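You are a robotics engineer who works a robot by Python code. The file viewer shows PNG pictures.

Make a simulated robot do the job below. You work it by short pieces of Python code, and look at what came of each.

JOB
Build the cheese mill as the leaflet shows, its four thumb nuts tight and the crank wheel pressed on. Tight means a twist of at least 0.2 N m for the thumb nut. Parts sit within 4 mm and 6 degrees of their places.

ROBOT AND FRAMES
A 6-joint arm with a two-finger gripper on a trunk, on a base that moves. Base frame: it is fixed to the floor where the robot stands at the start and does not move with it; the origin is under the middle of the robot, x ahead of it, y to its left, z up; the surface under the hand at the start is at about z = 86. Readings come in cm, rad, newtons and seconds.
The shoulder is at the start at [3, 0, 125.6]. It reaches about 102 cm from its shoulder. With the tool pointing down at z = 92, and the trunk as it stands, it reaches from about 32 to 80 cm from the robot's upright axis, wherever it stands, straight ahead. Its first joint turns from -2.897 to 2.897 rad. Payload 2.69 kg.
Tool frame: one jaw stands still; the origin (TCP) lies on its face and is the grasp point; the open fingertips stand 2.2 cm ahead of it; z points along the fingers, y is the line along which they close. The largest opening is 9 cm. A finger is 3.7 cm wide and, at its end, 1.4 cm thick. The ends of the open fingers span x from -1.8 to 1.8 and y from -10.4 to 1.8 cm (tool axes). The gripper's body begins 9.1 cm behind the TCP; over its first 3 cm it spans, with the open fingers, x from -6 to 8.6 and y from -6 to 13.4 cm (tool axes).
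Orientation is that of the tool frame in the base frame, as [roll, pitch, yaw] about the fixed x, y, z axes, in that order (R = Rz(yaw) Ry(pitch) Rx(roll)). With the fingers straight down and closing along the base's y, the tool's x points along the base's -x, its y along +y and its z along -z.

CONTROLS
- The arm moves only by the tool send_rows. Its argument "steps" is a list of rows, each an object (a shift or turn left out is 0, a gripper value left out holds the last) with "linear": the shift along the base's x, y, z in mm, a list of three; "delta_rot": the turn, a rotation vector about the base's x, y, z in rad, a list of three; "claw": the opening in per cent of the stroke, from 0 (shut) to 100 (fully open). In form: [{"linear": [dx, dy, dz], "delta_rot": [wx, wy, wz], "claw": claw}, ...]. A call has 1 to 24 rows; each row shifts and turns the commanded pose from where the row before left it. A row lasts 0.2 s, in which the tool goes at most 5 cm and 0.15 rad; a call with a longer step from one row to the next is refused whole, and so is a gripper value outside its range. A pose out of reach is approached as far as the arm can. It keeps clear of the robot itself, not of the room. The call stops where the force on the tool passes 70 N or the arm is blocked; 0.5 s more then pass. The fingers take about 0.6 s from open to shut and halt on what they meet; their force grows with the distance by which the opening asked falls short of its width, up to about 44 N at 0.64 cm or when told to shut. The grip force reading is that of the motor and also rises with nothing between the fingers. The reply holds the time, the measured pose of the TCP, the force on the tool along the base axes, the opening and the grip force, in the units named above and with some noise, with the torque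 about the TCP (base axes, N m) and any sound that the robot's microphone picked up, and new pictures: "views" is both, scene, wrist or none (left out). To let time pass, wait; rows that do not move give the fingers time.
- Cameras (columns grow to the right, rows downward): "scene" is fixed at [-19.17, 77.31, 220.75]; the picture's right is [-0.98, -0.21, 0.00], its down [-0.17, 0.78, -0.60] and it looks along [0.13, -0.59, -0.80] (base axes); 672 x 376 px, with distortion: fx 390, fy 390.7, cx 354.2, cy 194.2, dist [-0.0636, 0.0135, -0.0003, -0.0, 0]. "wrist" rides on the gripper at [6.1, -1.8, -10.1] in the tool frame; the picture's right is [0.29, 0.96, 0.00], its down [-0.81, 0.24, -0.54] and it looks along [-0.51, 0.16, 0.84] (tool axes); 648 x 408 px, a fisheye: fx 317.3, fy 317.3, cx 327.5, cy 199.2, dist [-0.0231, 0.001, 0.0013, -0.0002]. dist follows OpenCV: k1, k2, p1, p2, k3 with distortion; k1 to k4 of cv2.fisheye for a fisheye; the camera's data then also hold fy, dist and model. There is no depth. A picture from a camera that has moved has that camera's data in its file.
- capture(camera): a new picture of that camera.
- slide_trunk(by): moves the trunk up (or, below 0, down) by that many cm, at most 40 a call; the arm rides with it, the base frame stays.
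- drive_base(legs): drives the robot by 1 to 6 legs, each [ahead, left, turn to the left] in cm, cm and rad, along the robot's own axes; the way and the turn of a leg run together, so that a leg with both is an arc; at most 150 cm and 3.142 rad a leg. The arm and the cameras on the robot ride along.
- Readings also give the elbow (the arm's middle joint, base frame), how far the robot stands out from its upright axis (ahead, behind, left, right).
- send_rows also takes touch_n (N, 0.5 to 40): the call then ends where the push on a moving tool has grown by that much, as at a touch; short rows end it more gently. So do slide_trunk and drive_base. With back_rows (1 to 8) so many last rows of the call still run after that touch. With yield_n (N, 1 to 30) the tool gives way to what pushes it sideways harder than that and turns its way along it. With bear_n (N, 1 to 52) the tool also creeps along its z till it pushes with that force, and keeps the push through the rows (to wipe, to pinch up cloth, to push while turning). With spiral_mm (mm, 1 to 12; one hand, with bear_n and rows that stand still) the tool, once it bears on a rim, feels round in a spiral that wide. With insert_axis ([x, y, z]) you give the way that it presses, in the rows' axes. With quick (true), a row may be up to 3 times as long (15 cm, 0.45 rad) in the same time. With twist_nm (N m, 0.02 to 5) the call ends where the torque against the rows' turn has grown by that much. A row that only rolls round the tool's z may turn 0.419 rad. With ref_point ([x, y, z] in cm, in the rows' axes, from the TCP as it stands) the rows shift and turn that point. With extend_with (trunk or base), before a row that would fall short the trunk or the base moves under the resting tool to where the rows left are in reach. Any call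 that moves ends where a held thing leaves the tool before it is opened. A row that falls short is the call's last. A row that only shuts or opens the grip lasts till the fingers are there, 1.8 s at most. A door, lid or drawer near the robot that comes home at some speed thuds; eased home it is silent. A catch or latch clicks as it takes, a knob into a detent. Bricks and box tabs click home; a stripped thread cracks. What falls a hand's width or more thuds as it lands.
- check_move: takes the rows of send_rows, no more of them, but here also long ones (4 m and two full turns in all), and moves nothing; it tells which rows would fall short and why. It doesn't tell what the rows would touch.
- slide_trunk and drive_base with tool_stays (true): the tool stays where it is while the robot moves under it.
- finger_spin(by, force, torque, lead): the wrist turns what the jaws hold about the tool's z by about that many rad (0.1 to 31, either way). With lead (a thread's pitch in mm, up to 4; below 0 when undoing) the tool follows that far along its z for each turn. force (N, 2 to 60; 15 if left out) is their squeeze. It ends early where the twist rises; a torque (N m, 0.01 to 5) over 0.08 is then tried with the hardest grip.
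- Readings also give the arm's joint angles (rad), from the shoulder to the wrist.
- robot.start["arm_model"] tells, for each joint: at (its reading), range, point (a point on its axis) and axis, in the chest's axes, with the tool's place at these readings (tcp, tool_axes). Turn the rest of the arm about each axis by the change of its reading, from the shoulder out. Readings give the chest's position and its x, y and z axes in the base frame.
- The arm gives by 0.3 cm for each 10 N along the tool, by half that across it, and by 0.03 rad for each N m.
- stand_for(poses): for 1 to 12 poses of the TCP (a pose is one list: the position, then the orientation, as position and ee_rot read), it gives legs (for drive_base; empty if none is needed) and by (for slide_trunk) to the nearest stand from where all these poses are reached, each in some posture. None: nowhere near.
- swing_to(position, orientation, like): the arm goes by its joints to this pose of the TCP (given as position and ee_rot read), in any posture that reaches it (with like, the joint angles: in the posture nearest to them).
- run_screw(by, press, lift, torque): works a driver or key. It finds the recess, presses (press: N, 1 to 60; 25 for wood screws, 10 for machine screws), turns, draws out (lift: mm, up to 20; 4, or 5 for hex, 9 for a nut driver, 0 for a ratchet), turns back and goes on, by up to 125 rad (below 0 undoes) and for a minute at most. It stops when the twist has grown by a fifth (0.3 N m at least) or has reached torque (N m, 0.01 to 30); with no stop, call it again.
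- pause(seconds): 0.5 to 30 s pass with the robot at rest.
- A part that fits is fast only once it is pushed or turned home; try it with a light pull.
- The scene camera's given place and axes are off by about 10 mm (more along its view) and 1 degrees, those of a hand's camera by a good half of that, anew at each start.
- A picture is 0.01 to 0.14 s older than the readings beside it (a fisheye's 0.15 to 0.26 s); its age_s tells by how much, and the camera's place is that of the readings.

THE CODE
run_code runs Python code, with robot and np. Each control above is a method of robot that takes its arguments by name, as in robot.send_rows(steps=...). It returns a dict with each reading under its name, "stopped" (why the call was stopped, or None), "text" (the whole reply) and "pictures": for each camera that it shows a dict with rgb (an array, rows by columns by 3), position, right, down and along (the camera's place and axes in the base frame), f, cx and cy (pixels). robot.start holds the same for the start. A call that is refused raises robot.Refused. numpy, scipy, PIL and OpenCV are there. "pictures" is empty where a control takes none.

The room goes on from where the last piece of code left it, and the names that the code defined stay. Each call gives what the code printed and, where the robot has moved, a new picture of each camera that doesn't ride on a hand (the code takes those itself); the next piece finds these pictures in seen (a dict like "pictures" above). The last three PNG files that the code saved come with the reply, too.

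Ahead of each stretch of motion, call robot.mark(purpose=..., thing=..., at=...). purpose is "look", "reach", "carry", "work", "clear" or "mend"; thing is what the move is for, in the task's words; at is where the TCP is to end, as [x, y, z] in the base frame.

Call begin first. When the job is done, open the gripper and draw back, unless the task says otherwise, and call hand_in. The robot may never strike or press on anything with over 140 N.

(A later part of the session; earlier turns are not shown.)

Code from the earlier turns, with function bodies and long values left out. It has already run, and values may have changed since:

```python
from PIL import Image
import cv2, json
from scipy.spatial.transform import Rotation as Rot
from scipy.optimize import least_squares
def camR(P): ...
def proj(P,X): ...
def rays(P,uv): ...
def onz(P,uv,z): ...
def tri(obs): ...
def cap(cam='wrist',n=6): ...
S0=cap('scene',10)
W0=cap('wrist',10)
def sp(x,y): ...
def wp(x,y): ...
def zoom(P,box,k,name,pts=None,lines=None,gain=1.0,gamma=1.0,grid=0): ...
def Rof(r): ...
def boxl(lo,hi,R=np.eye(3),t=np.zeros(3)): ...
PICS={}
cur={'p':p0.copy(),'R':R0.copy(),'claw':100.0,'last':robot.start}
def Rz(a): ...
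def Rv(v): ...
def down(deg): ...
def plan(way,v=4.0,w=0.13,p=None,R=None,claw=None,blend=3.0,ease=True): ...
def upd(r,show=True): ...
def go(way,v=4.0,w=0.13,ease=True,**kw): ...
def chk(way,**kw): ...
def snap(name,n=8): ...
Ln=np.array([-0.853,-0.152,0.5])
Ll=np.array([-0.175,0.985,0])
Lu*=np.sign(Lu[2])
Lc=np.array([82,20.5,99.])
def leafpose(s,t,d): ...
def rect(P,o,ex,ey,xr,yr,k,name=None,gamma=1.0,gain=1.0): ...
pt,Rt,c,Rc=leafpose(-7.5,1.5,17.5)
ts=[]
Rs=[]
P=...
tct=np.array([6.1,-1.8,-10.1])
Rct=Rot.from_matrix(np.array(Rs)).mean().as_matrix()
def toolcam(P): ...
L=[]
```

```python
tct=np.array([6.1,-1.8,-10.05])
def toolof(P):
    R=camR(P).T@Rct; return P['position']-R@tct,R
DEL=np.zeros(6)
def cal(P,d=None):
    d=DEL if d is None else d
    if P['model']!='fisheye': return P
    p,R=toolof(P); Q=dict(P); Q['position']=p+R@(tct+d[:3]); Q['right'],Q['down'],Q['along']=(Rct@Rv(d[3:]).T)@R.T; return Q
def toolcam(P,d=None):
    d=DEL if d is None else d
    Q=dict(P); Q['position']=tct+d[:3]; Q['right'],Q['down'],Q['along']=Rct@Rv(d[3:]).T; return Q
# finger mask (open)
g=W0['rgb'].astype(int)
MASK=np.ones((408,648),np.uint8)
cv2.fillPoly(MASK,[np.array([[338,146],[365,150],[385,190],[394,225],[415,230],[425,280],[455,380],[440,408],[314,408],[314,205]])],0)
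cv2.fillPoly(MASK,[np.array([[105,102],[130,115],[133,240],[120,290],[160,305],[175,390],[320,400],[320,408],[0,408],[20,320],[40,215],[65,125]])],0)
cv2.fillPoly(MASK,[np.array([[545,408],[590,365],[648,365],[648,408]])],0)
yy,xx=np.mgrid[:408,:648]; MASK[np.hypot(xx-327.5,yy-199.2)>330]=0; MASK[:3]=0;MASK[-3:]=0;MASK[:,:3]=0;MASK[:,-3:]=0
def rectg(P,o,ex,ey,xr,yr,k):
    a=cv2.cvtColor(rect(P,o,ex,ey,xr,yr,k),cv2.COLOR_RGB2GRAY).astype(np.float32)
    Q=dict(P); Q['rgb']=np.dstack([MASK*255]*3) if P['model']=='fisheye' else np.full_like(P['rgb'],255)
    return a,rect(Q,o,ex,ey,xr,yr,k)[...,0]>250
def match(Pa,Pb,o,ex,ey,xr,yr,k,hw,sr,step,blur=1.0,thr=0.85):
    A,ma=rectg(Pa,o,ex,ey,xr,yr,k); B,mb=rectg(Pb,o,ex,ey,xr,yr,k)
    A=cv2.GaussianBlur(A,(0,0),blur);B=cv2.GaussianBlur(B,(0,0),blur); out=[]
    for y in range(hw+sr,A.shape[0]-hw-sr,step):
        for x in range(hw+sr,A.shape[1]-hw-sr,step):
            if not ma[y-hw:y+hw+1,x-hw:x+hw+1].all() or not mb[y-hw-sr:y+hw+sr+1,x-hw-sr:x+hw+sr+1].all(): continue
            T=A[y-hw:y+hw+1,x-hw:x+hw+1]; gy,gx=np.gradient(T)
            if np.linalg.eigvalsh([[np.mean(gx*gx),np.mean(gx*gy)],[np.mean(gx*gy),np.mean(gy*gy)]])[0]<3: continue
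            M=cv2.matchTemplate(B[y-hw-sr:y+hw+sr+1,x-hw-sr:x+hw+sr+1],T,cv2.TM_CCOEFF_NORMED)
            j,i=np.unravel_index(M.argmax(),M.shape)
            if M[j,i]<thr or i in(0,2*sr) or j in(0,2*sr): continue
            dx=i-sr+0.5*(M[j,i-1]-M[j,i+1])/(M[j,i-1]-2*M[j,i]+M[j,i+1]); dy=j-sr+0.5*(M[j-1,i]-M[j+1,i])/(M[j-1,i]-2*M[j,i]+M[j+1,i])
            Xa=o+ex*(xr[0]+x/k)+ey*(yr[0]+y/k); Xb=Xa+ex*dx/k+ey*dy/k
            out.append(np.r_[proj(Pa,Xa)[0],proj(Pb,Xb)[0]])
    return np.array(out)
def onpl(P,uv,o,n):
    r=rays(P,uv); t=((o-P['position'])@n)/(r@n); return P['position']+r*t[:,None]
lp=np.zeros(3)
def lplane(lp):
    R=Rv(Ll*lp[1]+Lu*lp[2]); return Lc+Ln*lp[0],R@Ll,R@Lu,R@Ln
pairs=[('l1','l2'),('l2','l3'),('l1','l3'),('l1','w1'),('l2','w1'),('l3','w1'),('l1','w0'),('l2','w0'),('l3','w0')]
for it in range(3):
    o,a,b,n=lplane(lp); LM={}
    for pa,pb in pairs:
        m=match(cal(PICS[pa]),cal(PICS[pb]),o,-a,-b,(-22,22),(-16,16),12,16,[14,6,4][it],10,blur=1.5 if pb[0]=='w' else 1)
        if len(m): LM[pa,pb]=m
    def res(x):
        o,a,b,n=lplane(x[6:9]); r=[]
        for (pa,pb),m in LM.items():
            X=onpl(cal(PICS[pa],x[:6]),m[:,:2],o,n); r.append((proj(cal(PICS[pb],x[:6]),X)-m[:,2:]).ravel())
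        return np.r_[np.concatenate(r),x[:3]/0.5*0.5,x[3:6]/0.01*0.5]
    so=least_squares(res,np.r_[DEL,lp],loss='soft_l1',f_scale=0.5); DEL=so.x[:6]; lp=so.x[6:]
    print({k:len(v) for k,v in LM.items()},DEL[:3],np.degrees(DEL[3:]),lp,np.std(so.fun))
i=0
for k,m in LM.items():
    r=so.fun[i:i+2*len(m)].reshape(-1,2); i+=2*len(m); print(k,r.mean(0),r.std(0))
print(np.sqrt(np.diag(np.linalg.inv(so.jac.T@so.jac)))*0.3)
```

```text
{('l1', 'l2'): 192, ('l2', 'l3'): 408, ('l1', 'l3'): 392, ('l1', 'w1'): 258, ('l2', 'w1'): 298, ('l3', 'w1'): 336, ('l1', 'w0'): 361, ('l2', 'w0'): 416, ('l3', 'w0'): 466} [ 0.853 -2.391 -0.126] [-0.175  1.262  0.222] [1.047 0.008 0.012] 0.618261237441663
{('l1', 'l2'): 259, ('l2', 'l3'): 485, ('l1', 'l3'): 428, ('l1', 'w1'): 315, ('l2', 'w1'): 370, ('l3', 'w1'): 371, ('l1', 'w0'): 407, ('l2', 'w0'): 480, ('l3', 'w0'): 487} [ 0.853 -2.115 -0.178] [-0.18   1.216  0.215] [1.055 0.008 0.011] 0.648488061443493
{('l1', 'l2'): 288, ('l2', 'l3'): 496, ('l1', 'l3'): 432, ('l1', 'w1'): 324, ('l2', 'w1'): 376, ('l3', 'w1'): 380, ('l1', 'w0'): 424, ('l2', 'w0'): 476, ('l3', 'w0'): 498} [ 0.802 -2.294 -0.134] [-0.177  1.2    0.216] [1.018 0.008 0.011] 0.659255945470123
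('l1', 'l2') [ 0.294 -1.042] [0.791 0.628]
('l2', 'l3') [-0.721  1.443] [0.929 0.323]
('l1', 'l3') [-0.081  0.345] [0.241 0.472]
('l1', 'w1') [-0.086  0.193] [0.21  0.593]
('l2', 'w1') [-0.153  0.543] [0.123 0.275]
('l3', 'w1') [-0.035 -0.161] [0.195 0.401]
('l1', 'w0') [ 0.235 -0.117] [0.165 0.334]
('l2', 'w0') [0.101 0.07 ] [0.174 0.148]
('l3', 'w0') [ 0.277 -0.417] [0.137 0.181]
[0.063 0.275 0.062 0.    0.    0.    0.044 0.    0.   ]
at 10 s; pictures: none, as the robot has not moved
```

```python
def camat(P,p,R,d):
    Q=dict(P); Q['position']=p+R@(tct+d[:3]); Q['right'],Q['down'],Q['along']=(Rct@Rv(d[3:]).T)@R.T; return Q
def mix(P,a,b):
    p,R=toolof(P); return p+a*(P['tp']-p), Rv(b*Rot.from_matrix(P['tR']@R.T).as_rotvec())@R
for a,b in [(0,0),(1,1),(0.5,0.5),(1,0),(0,1),(-0.5,-0.5)]:
    def res(x):
        o,_,_,n=lplane(x[6:9]); r=[]
        C={k:camat(P,*mix(P,a,b),x[:6]) for k,P in PICS.items()}
        for (pa,pb),m in LM.items():
            X=onpl(C[pa],m[:,:2],o,n); r.append((proj(C[pb],X)-m[:,2:]).ravel())
        return np.r_[np.concatenate(r),x[:3]/0.5*5,x[3:6]/0.01*5]
    so=least_squares(res,np.r_[np.zeros(6),lp]); print(a,b,so.x[:3],np.degrees(so.x[3:6]),so.x[6:],np.std(so.fun))
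names=list(PICS)
def res(x):
    o,_,_,n=lplane(x[6:9]); r=[]; C={}
    for i,k in enumerate(names):
        p,R=toolof(PICS[k]); e=x[9+6*i:15+6*i]; C[k]=camat(PICS[k],p+e[:3],Rv(e[3:])@R,x[:6])
    for (pa,pb),m in LM.items():
        X=onpl(C[pa],m[:,:2],o,n); r.append((proj(C[pb],X)-m[:,2:]).ravel())
    E=x[9:].reshape(-1,6)
    return np.r_[np.concatenate(r),x[:3]/0.4,x[3:6]/0.01,(E[:,:3]/0.07).ravel(),(E[:,3:]/0.002).ravel()]
so=least_squares(res,np.r_[np.zeros(6),lp,np.zeros(6*len(names))]); print(so.x[:3],np.degrees(so.x[3:6]),so.x[6:9],np.std(so.fun))
for i,k in enumerate(names):
    e=so.x[9+6*i:15+6*i]; p,R=toolof(PICS[k]); print(k,e[:3],np.degrees(e[3:]),' reading-cam',PICS[k]['tp']-p,np.degrees(Rot.from_matrix(PICS[k]['tR']@R.T).as_rotvec()))
P=cap('wrist',8); print(P['position'],PICS['l3']['position'],np.abs(P['rgb'].astype(int)-PICS['l3']['rgb']).mean())
```

```text
0 0 [ 1.069 -0.516 -0.366] [-0.179  0.968  0.235] [1.116 0.004 0.008] 0.6815456965004737
1 1 [ 0.424 -0.588 -1.173] [-0.166  0.842 -0.229] [1.698 0.002 0.006] 0.6444761111681105
0.5 0.5 [ 0.746 -0.556 -0.771] [-0.172  0.906  0.003] [1.41  0.003 0.007] 0.6400422639133092
1 0 [ 0.353 -0.367 -1.146] [-0.124  0.667 -0.168] [ 1.549 -0.001  0.005] 0.6838805300918107
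0 1 [ 1.144 -0.717 -0.405] [-0.222  1.147  0.173] [1.274 0.006 0.008] 0.7070350488504592
-0.5 -0.5 [ 1.39  -0.469  0.039] [-0.188  1.027  0.467] [0.817 0.004 0.009] 0.7599408016907319
[ 0.127 -0.141 -0.51 ] [-0.156  0.083  0.062] [ 0.762 -0.01   0.003] 0.16098426956247258
w0 [-0.007  0.027 -0.04 ] [-0.044  0.046  0.043]  reading-cam [ 0.031 -0.082  0.053] [ 0.04   0.057 -0.067]
w1 [ 0.028 -0.011  0.059] [ 0.056 -0.023  0.054]  reading-cam [-0.102  0.028  0.034] [-0.046 -0.007  0.006]
l1 [-0.027  0.033 -0.044] [-0.009  0.063 -0.069]  reading-cam [-0.05  -0.009 -0.006] [-0.132 -0.006 -0.162]
l2 [ 0.002  0.014 -0.09 ] [ 0.054 -0.035  0.012]  reading-cam [-0.031 -0.015  0.068] [ 0.038 -0.041  0.088]
l3 [ 0.005 -0.063  0.115] [ 0.003 -0.034 -0.031]  reading-cam [0.125 0.103 0.097] [ 0.062 -0.01   0.119]
[ 69.14  10.41 108.77] [ 69.14  10.41 108.77] 5.173395515613653
at 10 s; pictures: none, as the robot has not moved
```

```python
def shift(A,B,box):
    x0,y0,x1,y1=box
    a=cv2.cvtColor(A,cv2.COLOR_RGB2GRAY)[y0:y1,x0:x1].astype(np.float32); b=cv2.cvtColor(B,cv2.COLOR_RGB2GRAY)[y0:y1,x0:x1].astype(np.float32)
    M=np.eye(2,3,dtype=np.float32); cc,M=cv2.findTransformECC(a,b,M,cv2.MOTION_TRANSLATION); return M[:,2],round(cc,4),round(float(b.mean()/a.mean()),3)
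print(shift(PICS['l3']['rgb'],P['rgb'],(200,10,500,140)))
for i in range(12):
    r=robot.capture(camera='wrist'); Q=r['pictures']['wrist']; print(shift(P['rgb'],Q['rgb'],(200,10,500,140)),Q['age_s'],Q['position'],r['taken'])
```

```text
(array([0.001, 0.   ], dtype=float32), 1.0, 0.954)
(array([-0.001,  0.   ], dtype=float32), 1.0, 0.964) 0.234 [ 69.14  10.41 108.77] 
(array([-0.002, -0.002], dtype=float32), 1.0, 1.08) 0.234 [ 69.14  10.41 108.77] 
(array([-0.001,  0.001], dtype=float32), 1.0, 1.027) 0.234 [ 69.14  10.41 108.77] 
(array([ 0.001, -0.   ], dtype=float32), 1.0, 1.021) 0.234 [ 69.14  10.41 108.77] 
(array([0., 0.], dtype=float32), 1.0, 1.042) 0.234 [ 69.14  10.41 108.77] 
(array([-0.002, -0.002], dtype=float32), 1.0, 1.01) 0.234 [ 69.14  10.41 108.77] 
(array([ 0.001, -0.001], dtype=float32), 1.0, 0.977) 0.234 [ 69.14  10.41 108.77] 
(array([-0.003, -0.002], dtype=float32), 1.0, 1.041) 0.234 [ 69.14  10.41 108.77] 
(array([-0.001, -0.001], dtype=float32), 1.0, 1.014) 0.234 [ 69.14  10.41 108.77] 
(array([-0.001,  0.001], dtype=float32), 1.0, 0.997) 0.234 [ 69.14  10.41 108.77] 
(array([-0.001, -0.002], dtype=float32), 1.0, 1.05) 0.234 [ 69.14  10.41 108.77] 
(array([ 0.002, -0.   ], dtype=float32), 1.0, 1.043) 0.234 [ 69.14  10.41 108.77]
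at 10 s; pictures: none, as the robot has not moved
```

```python
for i in range(2):
    r=robot.pause(seconds=0.5); upd(r)
    Q=cap('wrist',4); print(shift(P['rgb'],Q['rgb'],(200,10,500,140)),Q['age_s'],Q['position'],Q['right'],Q['along'],toolof(Q)[0],r['chest axes'],r['joint angles'])
```

```text
t 10.3 p [79.95, 12.35, 103.98] rot [2.951, 0.555, 2.97] F [0.9, -0.2, 0.1] T [0.03, -0.01, 0.01] w 8.99 ff 0.0 stop None
    mean force: [0.01, 0.23, -0.01]
(array([-2.198,  0.228], dtype=float32), 0.9928, 1.067) 0.212 [ 69.14  10.41 108.77] [-0.172  0.985  0.001] [ 0.899  0.158 -0.409] [ 79.826  12.258 103.886] [[1.0, 0.0, -0.004], [0.0, 1.0, -0.0006], [0.004, 0.0006, 1.0]] [-0.155, 0.913, 0.0, 1.422, 0.047, 0.22, 0.232]
t 10.8 p [79.95, 12.35, 103.98] rot [2.951, 0.555, 2.97] F [-0.1, 0.1, 0.5] T [0.02, 0.01, -0.01] w 8.99 ff 0.1 stop None
    mean force: [0.48, -0.23, 0.07]
(array([-2.174,  0.259], dtype=float32), 0.9918, 1.068) 0.222 [ 69.14  10.41 108.77] [-0.172  0.985  0.001] [ 0.899  0.158 -0.409] [ 79.825  12.258 103.885] [[1.0, 0.0, -0.004], [0.0, 1.0, -0.0006], [0.004, 0.0006, 1.0]] [-0.155, 0.913, 0.0, 1.422, 0.047, 0.22, 0.232]
at 11 s; pictures: scene
```

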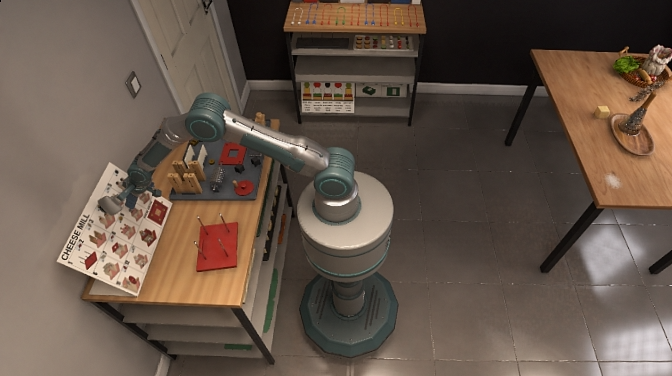

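```python
P=snap('l3'); DEL=np.zeros(6)
def px(box,k,*pts): return np.array([[box[0]+(x+0.5)/k-0.5,box[1]+(y+0.5)/k-0.5] for x,y in pts])
w1=PICS['w1']
a=px((120,70),6,(668,851),(714,1224),(281,817),(373,1183)); b=px((160,110),12,(371,785),(138,785),(421,630),(186,631))
H=[]
for u,v in zip(a,b):
    X,e=tri([(w1,u),(S0,v)]); H.append(X); print(X,e)
print(np.linalg.norm(H[0]-H[1]),np.linalg.norm(H[2]-H[3]))
zt=np.mean([h[2] for h in H])
print(onz(w1,a,zt))
print('A top',onz(w1,px((120,70),6,(604,780),(722,782),(674,1272),(770,1277),(624,993),(738,1000),(648,1106),(750,1109)),zt))
print('A bot',onz(w1,px((120,70),6,(765,491),(853,494)),86.4))
print('B top',onz(w1,px((120,70),6,(219,750),(322,756),(342,1224),(432,1236)),zt))
print('base',onz(w1,px((390,0),6,(130,40),(1003,160),(934,805),(130,807),(360,222),(845,278),(347,650),(807,663)),87.2))
print('tips',onz(w1,px((390,0),6,(728,306),(1290,412),(662,922),(1192,917)),100))
zoom(P,(0,0,648,408),2,'a.png',gamma=0.7);
zoom(seen['scene'],(160,110,280,280),7,'b.png',gamma=0.8);
```

```text
[67.506 -8.322 99.48 ] [array([-0.4,  1.2]), array([0.2, 0.2])]
[75.836 -6.923 98.882] [array([-1.2,  1.8]), array([0.4, 0.5])]
[ 67.684 -13.887 101.053] [array([-1.5,  2.8]), array([0.5, 0.5])]
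[ 77.362 -13.465  98.979] [array([-2.7,  2.7]), array([0.4, 0.9])]
8.46723268806399 9.906810649572828
[[ 67.276  -8.28   99.598]
 [ 74.699  -6.751  99.598]
 [ 68.563 -14.405  99.598]
 [ 76.054 -12.889  99.598]]
A top [[66.351 -9.339 99.598]
 [65.88  -7.662 99.598]
 [76.186 -7.322 99.598]
 [75.683 -5.666 99.598]
 [70.124 -8.674 99.598]
 [69.678 -6.921 99.598]
 [72.351 -8.09  99.598]
 [71.842 -6.463 99.598]]
A bot [[68.023 -9.743 86.4  ]
 [67.607 -7.955 86.4  ]]
B top [[ 67.651 -15.473  99.598]
 [ 67.239 -13.713  99.598]
 [ 77.424 -13.544  99.598]
 [ 77.009 -11.773  99.598]]
base [[46.274  2.954 87.2  ]
 [39.376 21.007 87.2  ]
 [52.979 26.346 87.2  ]
 [59.978  8.144 87.2  ]
 [47.735  8.055 87.2  ]
 [43.855 18.236 87.2  ]
 [55.503 11.023 87.2  ]
 [51.597 21.165 87.2  ]]
tips [[ 47.625   8.115 100.   ]
 [ 43.736  18.245 100.   ]
 [ 55.343  11.108 100.   ]
 [ 51.445  21.109 100.   ]]
at 11 s; pictures: a.png, b.png
```

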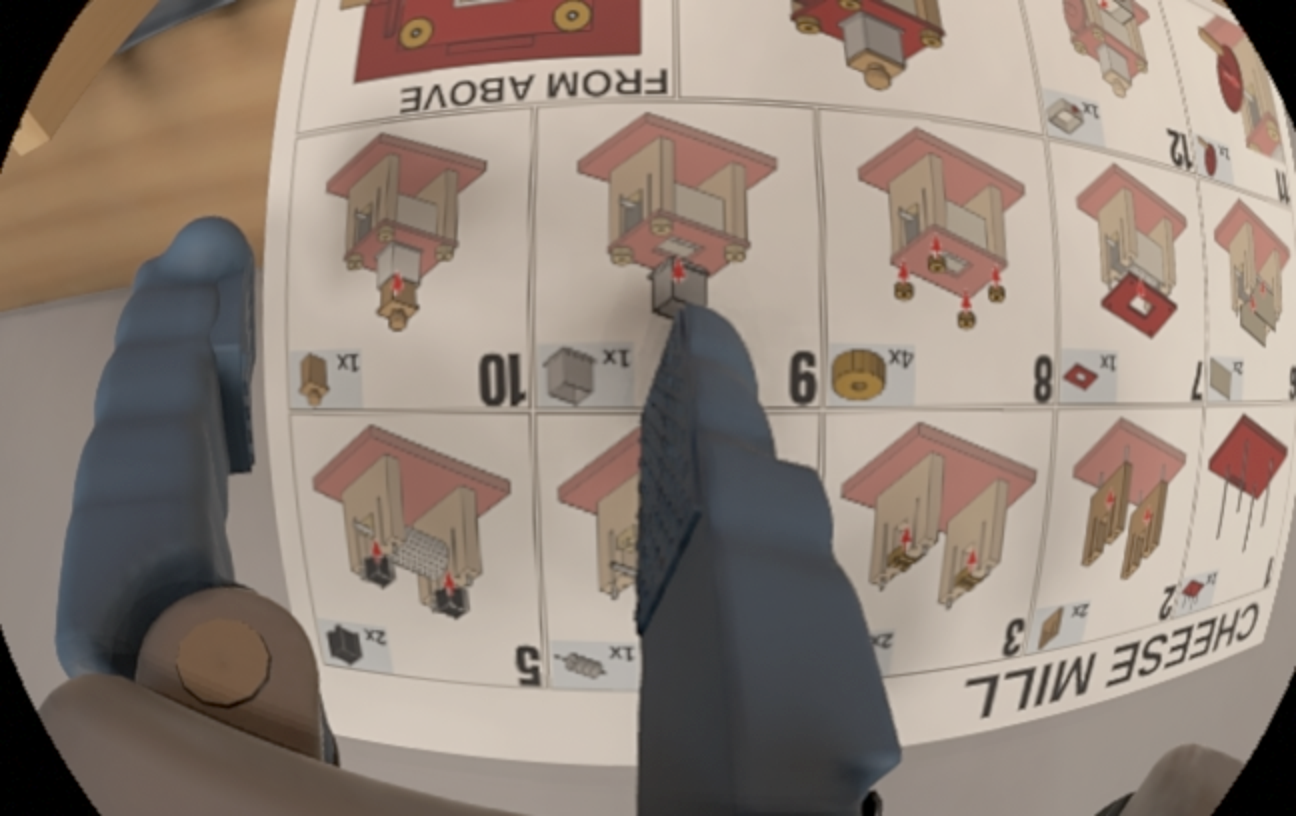

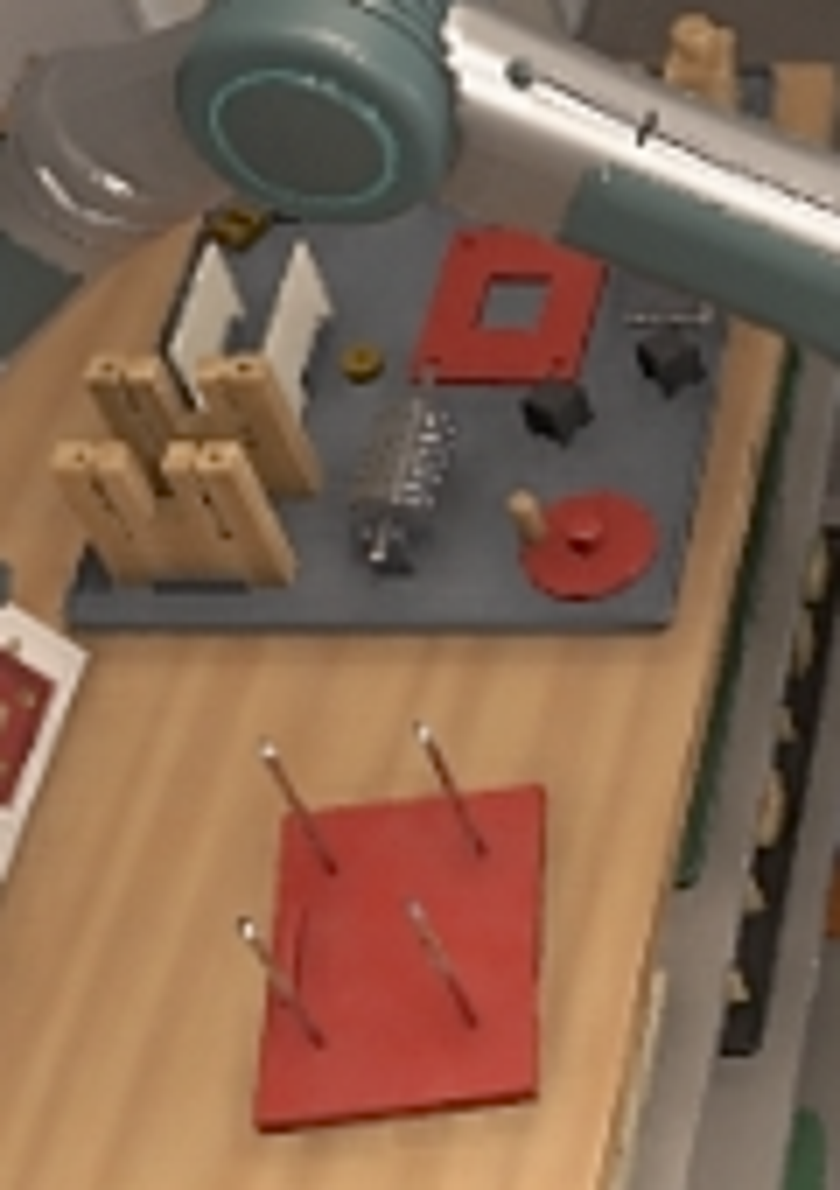

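```python
Z={'linear':[0,0,0],'delta_rot':[0,0,0]}
def sync():
    P=robot.capture(camera='wrist')['pictures']['wrist']; p,R=toolof(P); cur['p']=p; cur['R']=R
def go(way,v=4.0,w=0.13,ease=True,settle=2,**kw):
    rows,pe,Re,ce=plan(way,v,w,ease=ease); rows=rows+[dict(Z) for _ in range(settle)]
    n=len(rows); m=int(np.ceil(n/24)); sz=int(np.ceil(n/m))
    for i in range(0,n,sz):
        r=robot.send_rows(steps=rows[i:i+sz],**kw); upd(r)
        if r['stopped']: break
    cur['claw']=ce; cur['aim']=(pe,Re); cur['rp']=cur['p'].copy(); cur['rR']=cur['R'].copy(); sync()
    print('    tool',cur['p'],'err',np.round(cur['p']-pe,2),np.round(np.degrees(Rot.from_matrix(cur['R']@Re.T).as_rotvec()),2),'q',r['joint angles'])
    return r
def snap(name,n=8):
    P=cap('wrist',n); P['tp']=np.array(cur['last']['position']); P['tR']=Rof(cur['last']); P['gw']=cur['last']['grip_width']; PICS[name]=P; return P
def mk(purpose,thing,at): robot.mark(purpose=purpose,thing=thing,at=[float(x) for x in at])
def uv2(deg): a=np.radians(deg); return np.array([np.cos(a),np.sin(a),0]),np.array([-np.sin(a),np.cos(a),0])
ez=np.array([0,0,1.])
sync()
u,v=uv2(11.6); A=np.array([72.9,-7.8,97.6])
mk('reach','side wall',A+v*1.3-ez*4)
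go([((75,3,107),Rv([0,-0.25,0])@down(5),70),(A+v*1.5+ez*5.5,down(11.6),42)])
P=snap('a1'); zoom(P,(0,0,648,408),3,'a.png',gamma=0.8);
```

```text
t 13.5 p [72.79, -6.26, 103.68] rot [3.136, 0.009, -2.941] F [1.2, 0.2, -0.5] T [0.02, -0.03, 0.01] w 3.72 ff 0.1 stop None
    mean force: [-0.09, -0.21, -0.19] | joints allow a turn about the tool's z of: [3.316, -2.618]
    tool [ 72.761  -6.242 103.539] err [0.16 0.09 0.44] [ 0.43 -0.37 -0.07] q [0.093, 0.977, 0.0, 1.175, 0.009, 0.979, -0.298]
at 14 s; pictures: scene, a.png
```

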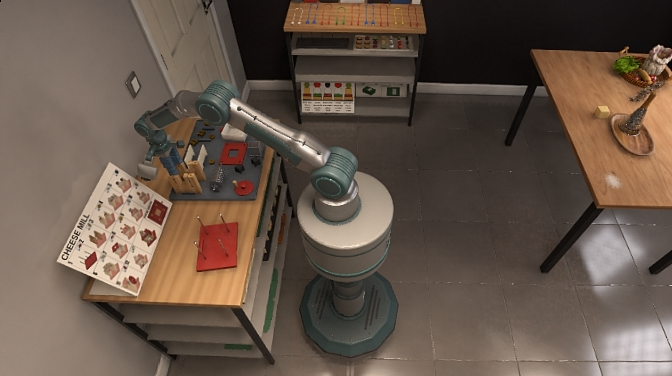

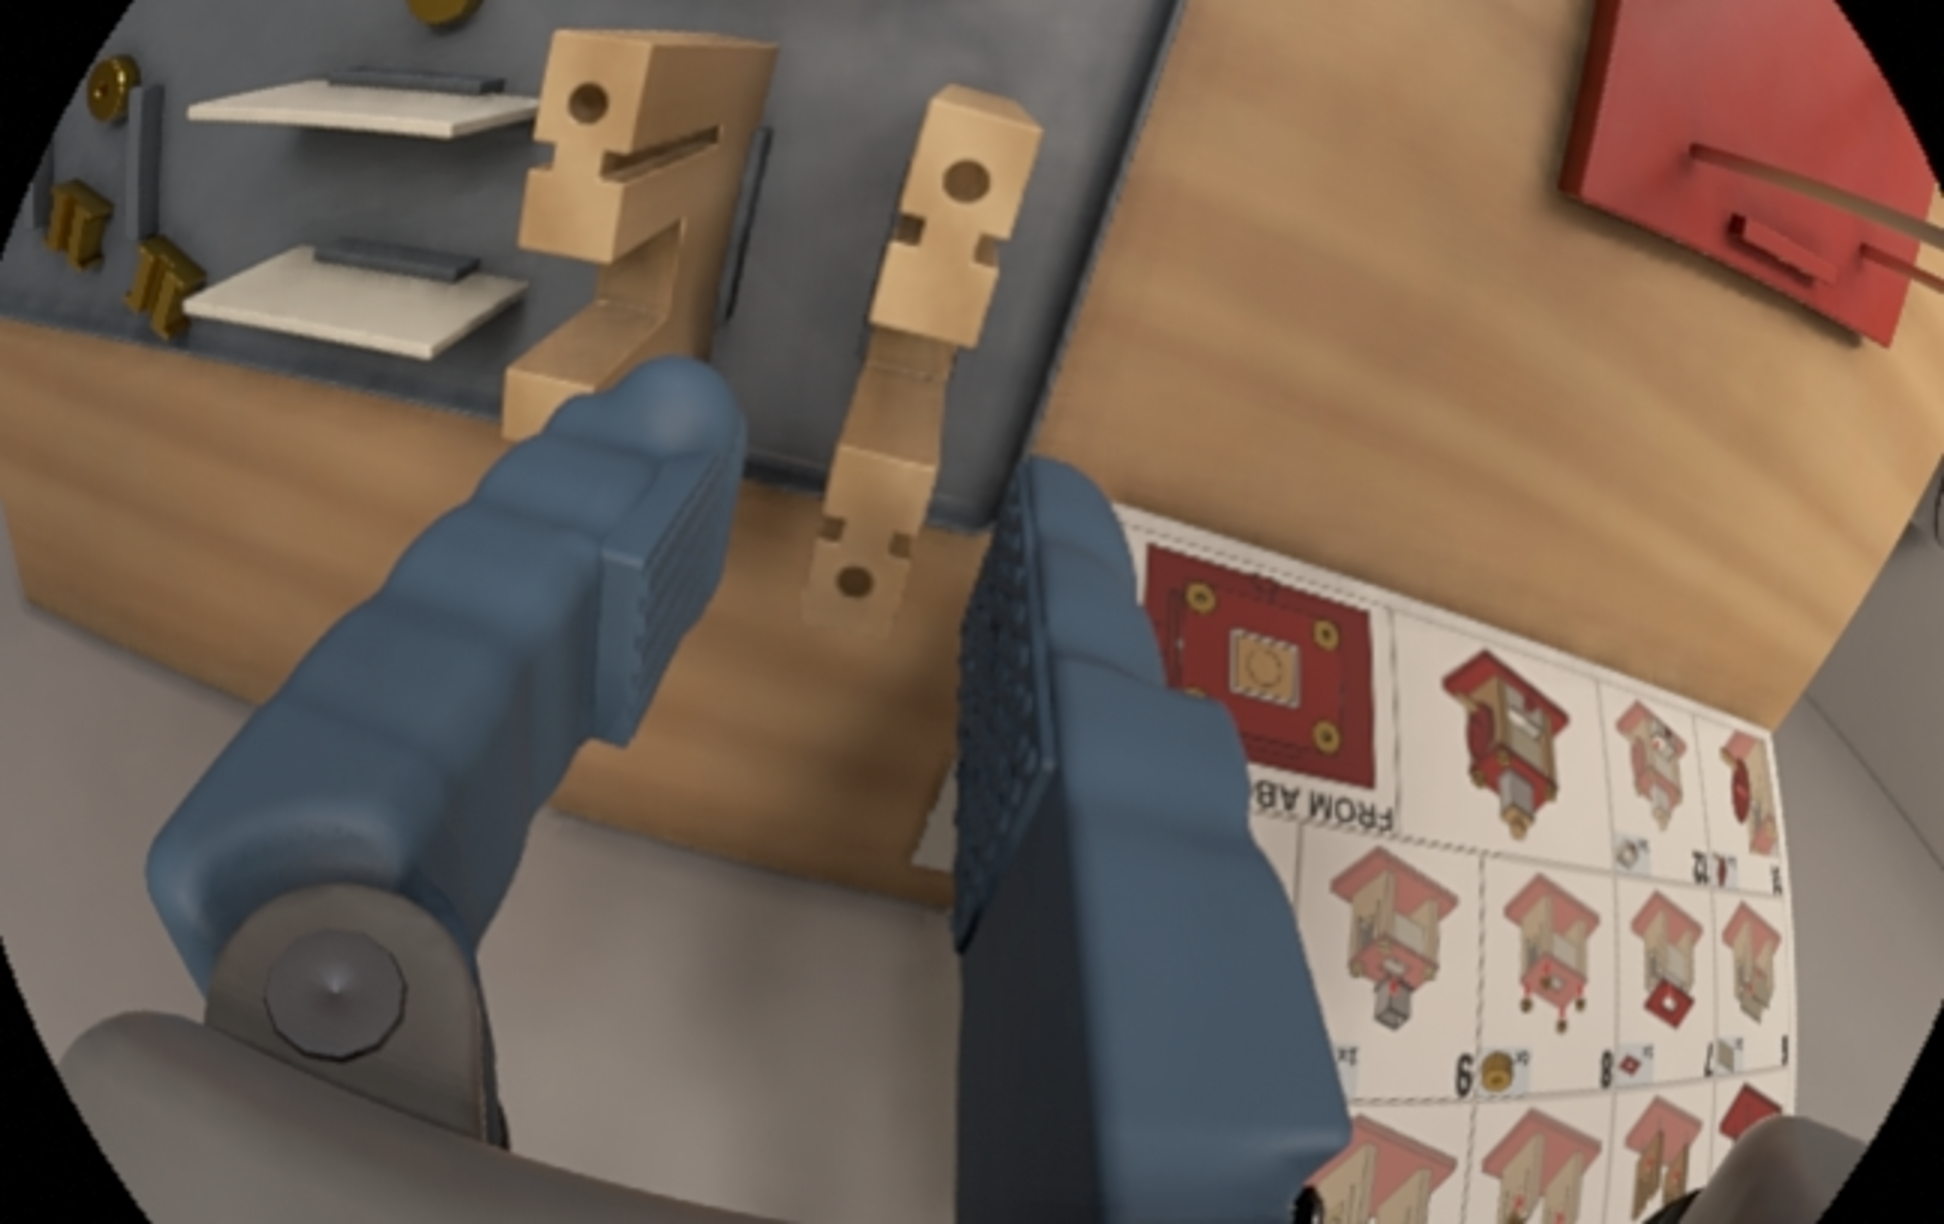

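```python
from scipy.ndimage import map_coordinates, gaussian_filter
def seg(A,B,n=None,m=0.12):
    A=np.array(A,float);B=np.array(B,float)
    t=np.linspace(m,1-m,n or 6)[:,None]; return A+(B-A)*t, np.tile((B-A)/np.linalg.norm(B-A),(len(t),1))
def circ(C,r,e1=(1,0,0),e2=(0,1,0),n=16,a0=0,a1=360):
    a=np.radians(np.linspace(a0,a1,n,endpoint=(a1-a0)<360))[:,None]; e1=np.array(e1,float);e2=np.array(e2,float)
    return np.array(C)+r*(np.cos(a)*e1+np.sin(a)*e2), -np.sin(a)*e1+np.cos(a)*e2
def cat(E): return np.vstack([e[0] for e in E]),np.vstack([e[1] for e in E])
def fingermask(P):
    im=gaussian_filter(P['rgb'].astype(float),(1,1,0)); m=((im[...,2]>im[...,0]*1.28+2)).astype(np.uint8)
    m=cv2.morphologyEx(m,cv2.MORPH_OPEN,np.ones((5,5),np.uint8)); return cv2.dilate(m,np.ones((7,7),np.uint8))
def findedges(P,X,T,rad,thr=2.0):
    if 'sm' not in P: P['sm']=gaussian_filter(P['rgb'].astype(float),(0.5,0.5,0)); P['fm']=fingermask(P) if P['model']=='fisheye' else np.zeros(P['rgb'].shape[:2],np.uint8)
    a=proj(P,X); t=proj(P,X+T*0.02)-a; t/=np.linalg.norm(t,axis=1)[:,None]+1e-12; n=np.c_[-t[:,1],t[:,0]]
    s=np.arange(-rad-1,rad+1.01,0.25); prof=0
    for o in (-0.7,0,0.7):
        q=a[:,None,:]+n[:,None,:]*s[None,:,None]+t[:,None,:]*o
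        prof=prof+np.stack([map_coordinates(P['sm'][...,c],[q[...,1],q[...,0]],order=1,mode='nearest') for c in range(3)],-1)/3
    g=np.linalg.norm(prof[:,4:]-prof[:,:-4],axis=-1); g=gaussian_filter(g,(0,1.5)); s=s[2:-2]
    j=(g*np.exp(-0.5*(s/(rad*1.2))**2)).argmax(1); ii=np.arange(len(j))
    for _ in range(6):
        j=np.clip(j,1,len(s)-2); j=j+(g[ii,j+1]>g[ii,j])*1-((g[ii,j-1]>g[ii,j])&(g[ii,j+1]<=g[ii,j]))*1
    ok=(j>0)&(j<len(s)-1); j=np.clip(j,1,len(s)-2)
    den=g[ii,j-1]-2*g[ii,j]+g[ii,j+1]; d=s[j]+0.25*0.5*(g[ii,j-1]-g[ii,j+1])/np.where(np.abs(den)<1e-9,-1,den)
    e=a+n*d[:,None]; h,w_=P['rgb'].shape[:2]
    ok&=(g[ii,j]>thr)&(a[:,0]>3)&(a[:,0]<w_-4)&(a[:,1]>3)&(a[:,1]<h-4)&(np.abs(d)<=rad+0.3)
    if P['model']=='fisheye': ok&=np.hypot(a[:,0]-327.5,a[:,1]-199.2)<328
    ai=np.clip(e.round().astype(int),0,[w_-1,h-1]); ok&=P['fm'][ai[:,1],ai[:,0]]==0
    return e,n,ok
def fit(fun,x0,free=None,rads=(5,3,2,1.5),prior=None,thr=2.0,verbose=True):
    """fun(dict)-> list of (cam,edges). x0 dict"""
    x=dict(x0); free=list(x0) if free is None else free
    for rad in rads:
        M=[]
        for P,E in fun(x):
            X,T=cat(E); M.append(findedges(P,X,T,rad,thr))
        def res(v):
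            y=dict(x); y.update(zip(free,v)); r=[]
            for (P,E),(e,n,ok) in zip(fun(y),M):
                r.append((((proj(P,cat(E)[0])-e)*n).sum(1))[ok])
            if prior: r.append(np.array([(y[k]-m)/s*0.3 for k,(m,s) in prior.items()]))
            r.append((v-np.array([x[k] for k in free]))*1e-3)
            return np.concatenate(r)
        so=least_squares(res,np.array([x[k] for k in free],float),loss='cauchy',f_scale=max(0.4,rad/5)); x.update(zip(free,[float(q) for q in so.x]))
    if verbose:
        sd=np.sqrt(np.diag(np.linalg.pinv(so.jac.T@so.jac)))*0.4
        print(' '.join(f'{k}={x[k]:.3f}({s:.2f})' for k,s in zip(free,sd)),'| n',[int(m[2].sum()) for m in M],'med',round(float(np.median(np.abs(so.fun))),2))
    return x
def show(P,E,name=None,k=None,pad=15,gamma=0.8,gain=1.0,size=900):
    X,T=cat(E); a=proj(P,X); h,w_=P['rgb'].shape[:2]
    x0,y0=np.maximum(a.min(0)-pad,0).astype(int); x1,y1=np.minimum(a.max(0)+pad,[w_,h]).astype(int)
    k=k or int(max(1,min(12,size/max(x1-x0,y1-y0))))
    im=zoom(P,(x0,y0,x1,y1),k,None,gamma=gamma,gain=gain).copy()
    for q in a: cv2.circle(im,(int(((q[0]+0.5-x0)*k-0.5)*16),int(((q[1]+0.5-y0)*k-0.5)*16)),24,(0,255,0),-1,cv2.LINE_AA,4)
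    if name: Image.fromarray(im).save(name)
    return im
def side(ims,name):
    h=max(i.shape[0] for i in ims); Image.fromarray(np.hstack([np.pad(i,((0,h-i.shape[0]),(0,6),(0,0))) for i in ims])).save(name)
def wallE(c,ang,d,parts='th',R=None):
    u,v=uv2(ang); w=ez
    if R is not None: u,v,w=R.T
    c=np.array(c,float); f=lambda a,b,z=0:c+u*a+v*b+w*z
    W,t,sl,g0,g1,gd=d['W']/2,d['t']/2,d['sl']/2,d['g0'],d['g1'],d['gd']; E=[]
    for s in (-1,1):
        if 't' in parts:
            E+=[seg(f(s*W,-t),f(s*W,t)),seg(f(s*sl,-t),f(s*sl,t))]
            for q in (-1,1): E+=[seg(f(s*W,q*t),f(s*g1,q*t)),seg(f(s*g0,q*t),f(s*sl,q*t),4)]
        if 'g' in parts:
            for q in (-1,1): E+=[seg(f(s*g0,q*t),f(s*g0,q*(t-gd)),2,0.35),seg(f(s*g1,q*t),f(s*g1,q*(t-gd)),2,0.35),seg(f(s*g0,q*(t-gd)),f(s*g1,q*(t-gd)),2,0.35)]
        if 'h' in parts: E.append(circ(f(s*d['hs']/2,0),d['hr'],u,v,12))
    if 'L' in parts: E.append(seg(f(-W,t),f(-W,t,-d['H']),12))
    if 'R' in parts: E.append(seg(f(-W,-t),f(-W,-t,-d['H']),12))
    if 'b' in parts: E.append(seg(f(-W,-t,-d['H']),f(-W,t,-d['H']),5))
    if 's' in parts: E.append(seg(f(sl,-t,-d['sd']),f(sl,t,-d['sd']),5))
    if 'S' in parts: E+=[seg(f(-sl,t,-d['sd']),f(sl,t,-d['sd']),5),seg(f(-sl,t,0),f(-sl,t,-d['sd']),8)]
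    return E
a1=PICS['a1']
ha=px((0,0),3,(966,180),(854,581),(588,103)); hw=px((120,70),6,(668,851),(714,1224),(281,817))
for p_,q_ in zip(ha,hw): print(tri([(a1,p_),(w1,q_)]))
print(onz(a1,px((0,0),3,(931,99),(1043,130),(869,325),(977,347),(899,210),(925,217),(890,243),(839,446),(936,464)),97.6))
```

```text
(array([69.072, -8.581, 97.334]), [array([-1.3, -1.4]), array([0.9, 0.6])])
(array([76.906, -6.9  , 97.679]), [array([-0.5, -0.8]), array([0.4, 0.4])])
(array([ 70.555, -15.345,  97.198]), [array([-2.4, -1.2]), array([1.4, 0.3])])
[[68.104 -9.655 97.6  ]
 [67.714 -7.81  97.6  ]
 [72.111 -8.794 97.6  ]
 [71.608 -6.943 97.6  ]
 [70.041 -9.247 97.6  ]
 [69.954 -8.806 97.6  ]
 [70.626 -9.122 97.6  ]
 [74.46  -8.292 97.6  ]
 [73.961 -6.543 97.6  ]]
at 14 s; pictures: none, as the robot has not moved
```

```python
wd=dict(W=10.5,t=1.9,sl=2.5,g0=2.7,g1=3.2,gd=0.42,hs=8.3,hr=0.36,H=11.2,sd=4.5)
def fw(x):
    P=cal(a1); return [(P,wallE((x['ax'],x['ay'],x['z']),x['aa'],x,'thgbs')+wallE((x['bx'],x['by'],x['z']),x['ba'],x,'thgLSs'))]
x=dict(wd,ax=72.95,ay=-7.8,z=97.6,aa=12,bx=74.3,by=-14.6,ba=12)
x=fit(fw,x,['ax','ay','aa','bx','by','ba'],rads=(7,5))
x=fit(fw,x,['ax','ay','aa','bx','by','ba','W','t','sl','g0','g1','gd','hr','z','sd','H'],rads=(4,3,2))
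show(*fw(x)[0],'a.png',size=1400);
```

```text
ax=73.030(0.01) ay=-7.653(0.00) aa=11.979(0.06) bx=74.413(0.01) by=-14.207(0.01) ba=11.893(0.13) | n [216] med 0.54
ax=73.206(0.01) ay=-7.606(0.01) aa=11.977(0.07) bx=74.637(0.01) by=-14.364(0.01) ba=11.693(0.14) W=10.843(0.02) t=1.941(0.01) sl=2.492(0.01) g0=2.794(0.01) g1=3.343(0.01) gd=0.489(0.01) hr=0.383(0.01) z=97.146(0.03) sd=4.717(0.05) H=8.530(0.45) | n [215] med 0.12
at 14 s; pictures: a.png
```

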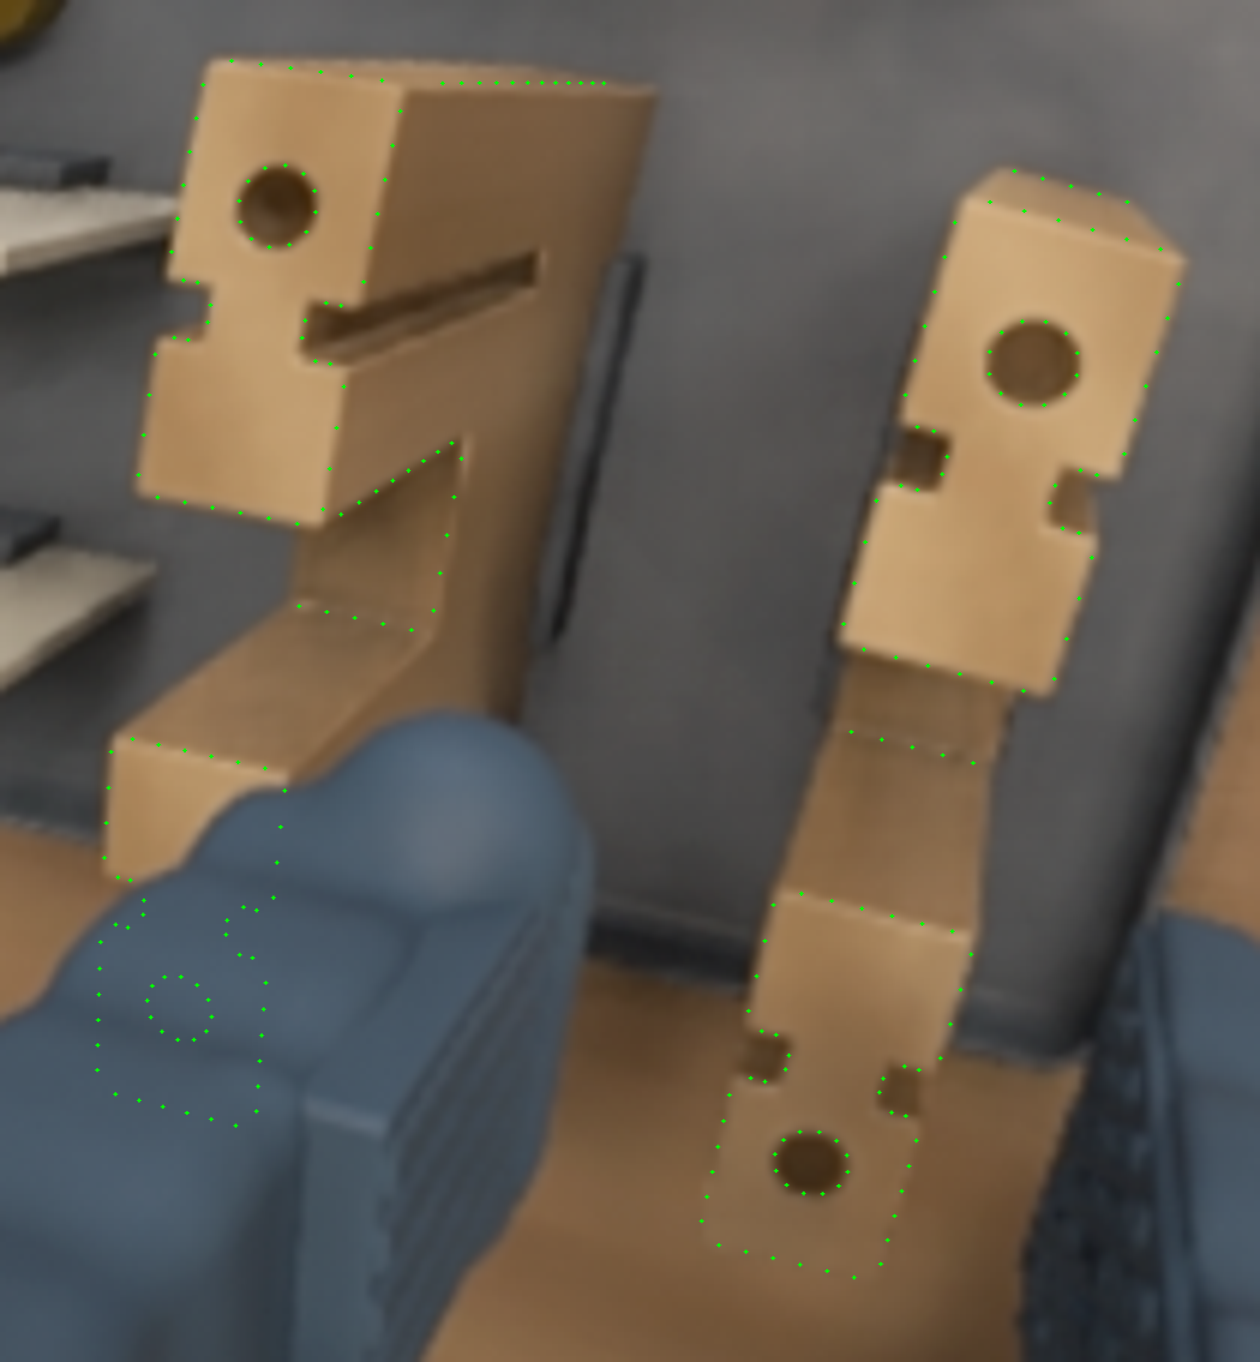

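```python
def fit(fun,x0,free=None,rads=(5,3,2,1.5),prior=None,thr=2.0,verbose=True,extra=None):
    x=dict(x0); free=list(x0) if free is None else free
    for rad in rads:
        M=[]
        for P,E in fun(x):
            X,T=cat(E); M.append(findedges(P,X,T,rad,thr))
        def res(v):
            y=dict(x); y.update(zip(free,v)); r=[]
            for (P,E),(e,n,ok) in zip(fun(y),M):
                r.append((((proj(P,cat(E)[0])-e)*n).sum(1))[ok])
            if extra: r.append(extra(y))
            r=np.concatenate(r); c=max(0.4,rad/5); r=np.sign(r)*c*np.sqrt(np.log1p((r/c)**2))
            pr=np.array([(y[k]-m)/s*0.4 for k,(m,s) in prior.items() if k in free]) if prior else np.zeros(0)
            return np.r_[r,pr,(v-np.array([x[k] for k in free]))*1e-2]
        so=least_squares(res,np.array([x[k] for k in free],float),method='lm',max_nfev=40*len(free)); x.update(zip(free,[float(q) for q in so.x]))
    if verbose:
        sd=np.sqrt(np.diag(np.linalg.pinv(so.jac.T@so.jac)))*0.4
        print(' '.join(f'{k}={x[k]:.3f}({s:.2f})' for k,s in zip(free,sd)),'| n',[int(m[2].sum()) for m in M],'med',round(float(np.median(np.abs(so.fun))),2))
    return x
DK=['dx','dy','dz','drx','dry','drz']
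def getd(x): return np.r_[[x[k] for k in DK[:3]],np.radians([x[k] for k in DK[3:]])] if 'dx' in x else DEL
def C(name,x={}):
    P=PICS[name]
    if 'sm' not in P: P['sm']=gaussian_filter(P['rgb'].astype(float),(0.5,0.5,0)); P['fm']=fingermask(P)
    if 'tool' not in P: P['tool']=toolof(P)
    p,R=P['tool']; e=[x.get(name+'_'+k,0) for k in ('x','y','z','a','b','c')]
    return camat(P,p+np.array(e[:3]),Rv(np.radians(e[3:]))@R,getd(x))
def offs(name,sp=0.03,sr=0.04): return {name+'_'+k:(0,sp if k in 'xyz' else sr) for k in 'xyzabc'}
def rodE(P,b,z0,z1,r,n=10):
    b=np.array([b[0],b[1],0.]); d=b-P['position']; d[2]=0; d/=np.linalg.norm(d); s=np.cross(ez,d)
    return [seg(b+s*q*r+ez*z0,b+s*q*r+ez*z1,n,0.02) for q in (-1,1)]
def millf(x):
    u,v=uv2(x['ma']); c=np.array([x['mx'],x['my'],x['mz']]); return lambda a,b,z=0:c+u*a+v*b+ez*z
def baseE(P,x,edges='nfrl',rods=(0,1,2,3),zr=(1,11)):
    f=millf(x); a,b=x['Bu']/2,x['Bv']/2; E=[]
    if 'n' in edges: E.append(seg(f(-a,-b),f(-a,b),14))
    if 'f' in edges: E.append(seg(f(a,-b),f(a,b),14))
    if 'r' in edges: E.append(seg(f(-a,-b),f(a,-b),14))
    if 'l' in edges: E.append(seg(f(-a,b),f(a,b),14))
    for i in rods:
        s,q=[(-1,-1),(1,-1),(-1,1),(1,1)][i]
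        E+=rodE(P,f(s*x['hs']/2,q*x['rv']/2),x['mz']+zr[0],x['mz']+zr[1],x['rr'])
    return E
o,a,b,n=lplane(lp*0+np.array([0.76,-0.01,0.003])); lp=np.array([0.76,-0.01,0.003]); LM={}
M0=MASK.copy()
for pa,pb in [('l1','l2'),('l2','l3'),('l1','l3'),('l3','w1'),('l3','w0'),('l3','a1'),('l1','a1'),('l2','a1')]:
    m=match(cal(PICS[pa]),cal(PICS[pb]),o,-a,-b,(-22,22),(-16,16),12,16,9,16,blur=1.5 if pb[0]=='w' else 1)
    LM[pa,pb]=m; print(pa,pb,len(m))
def exL(x):
    o,_,_,n=lplane(np.array([x['l0'],np.radians(x['l1']),np.radians(x['l2'])])); r=[]; Cs={}
    for (pa,pb),m in LM.items():
        for q in (pa,pb):
            if q not in Cs: Cs[q]=C(q,x)
        r.append(0.6*(proj(Cs[pb],onpl(Cs[pa],m[:,:2],o,n))-m[:,2:]).ravel())
    return np.concatenate(r)
def fg(x):
    A_=(x['ax'],x['ay'],x['z']);B_=(x['bx'],x['by'],x['z']); Pa,Pw,P0=C('a1',x),C('w1',x),C('w0',x)
    return [(Pa,wallE(A_,x['aa'],x,'thgs')+wallE(B_,x['ba'],x,'thgLSs')+baseE(Pa,x,'r',(1,),(1,6))),
            (Pw,wallE(A_,x['aa'],x,'thLRb')+wallE(B_,x['ba'],x,'thLRb')+baseE(Pw,x)),
            (P0,baseE(P0,x,'frl'))]
G=dict(x,H=10.9,mx=49.67,my=14.62,mz=87.2,ma=20.8,Bu=14.6,Bv=19.4,rv=10.9,rr=0.25,l0=0.76,l1=-0.5,l2=0.2,**{k:0 for k in DK})
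pri={'dx':(0,.4),'dy':(0,.4),'dz':(0,.4),'drx':(0,.6),'dry':(0,.6),'drz':(0,.6)}
for k in ('w0','a1','l3'): pri.update(offs(k))
for k in ('w1','l1','l2'): pri.update(offs(k,0.12,0.1))
for k in pri: G.setdefault(k,0)
import time; t0=time.time()
G=fit(fg,G,prior=pri,extra=exL,rads=(4,2.5,1.5)); print(time.time()-t0)
V=fg(G); show(*V[0],'a.png',size=1500); show(*V[1],'b.png',size=1700); show(*V[2],'c.png');
```

```text
l1 l2 85
l2 l3 165
l1 l3 38
l3 w1 126
l3 w0 174
l3 a1 149
l1 a1 99
l2 a1 140
W=10.981(0.02) t=1.979(0.01) sl=2.512(0.01) g0=2.825(0.01) g1=3.380(0.01) gd=0.501(0.01) hs=8.395(0.01) hr=0.382(0.00) H=11.354(0.05) sd=5.267(0.05) ax=72.407(0.11) ay=-8.013(0.28) z=97.591(0.21) aa=11.887(0.09) bx=73.864(0.11) by=-14.868(0.29) ba=11.815(0.11) mx=48.603(0.11) my=14.729(0.24) mz=87.321(0.22) ma=20.703(0.09) Bu=15.030(0.03) Bv=19.913(0.04) rv=11.049(0.04) rr=0.281(0.00) l0=1.230(0.15) l1=-0.048(0.09) l2=0.081(0.07) dx=0.786(0.09) dy=-0.163(0.28) dz=-0.743(0.19) drx=0.106(0.06) dry=0.550(0.06) drz=0.013(0.07) w0_x=0.001(0.03) w0_y=0.015(0.03) w0_z=-0.008(0.03) w0_a=-0.013(0.03) w0_b=0.035(0.03) w0_c=-0.004(0.03) a1_x=0.010(0.03) a1_y=-0.043(0.02) a1_z=0.000(0.03) a1_a=0.017(0.03) a1_b=-0.036(0.03) a1_c=-0.014(0.03) l3_x=-0.009(0.03) l3_y=0.024(0.03) l3_z=0.026(0.03) l3_a=-0.016(0.03) l3_b=-0.007(0.03) l3_c=0.007(0.03) w1_x=0.062(0.05) w1_y=0.028(0.04) w1_z=-0.051(0.03) w1_a=0.028(0.04) w1_b=0.049(0.05) w1_c=0.023(0.04) l1_x=-0.080(0.04) l1_y=0.044(0.05) l1_z=-0.108(0.04) l1_a=-0.013(0.04) l1_b=0.030(0.06) l1_c=-0.031(0.04) l2_x=-0.019(0.03) l2_y=-0.014(0.03) l2_z=-0.139(0.03) l2_a=0.061(0.04) l2_b=-0.014(0.06) l2_c=0.051(0.04) | n [233, 368, 120] med 0.05
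66.25301766395569
at 14 s; pictures: a.png, b.png, c.png
```

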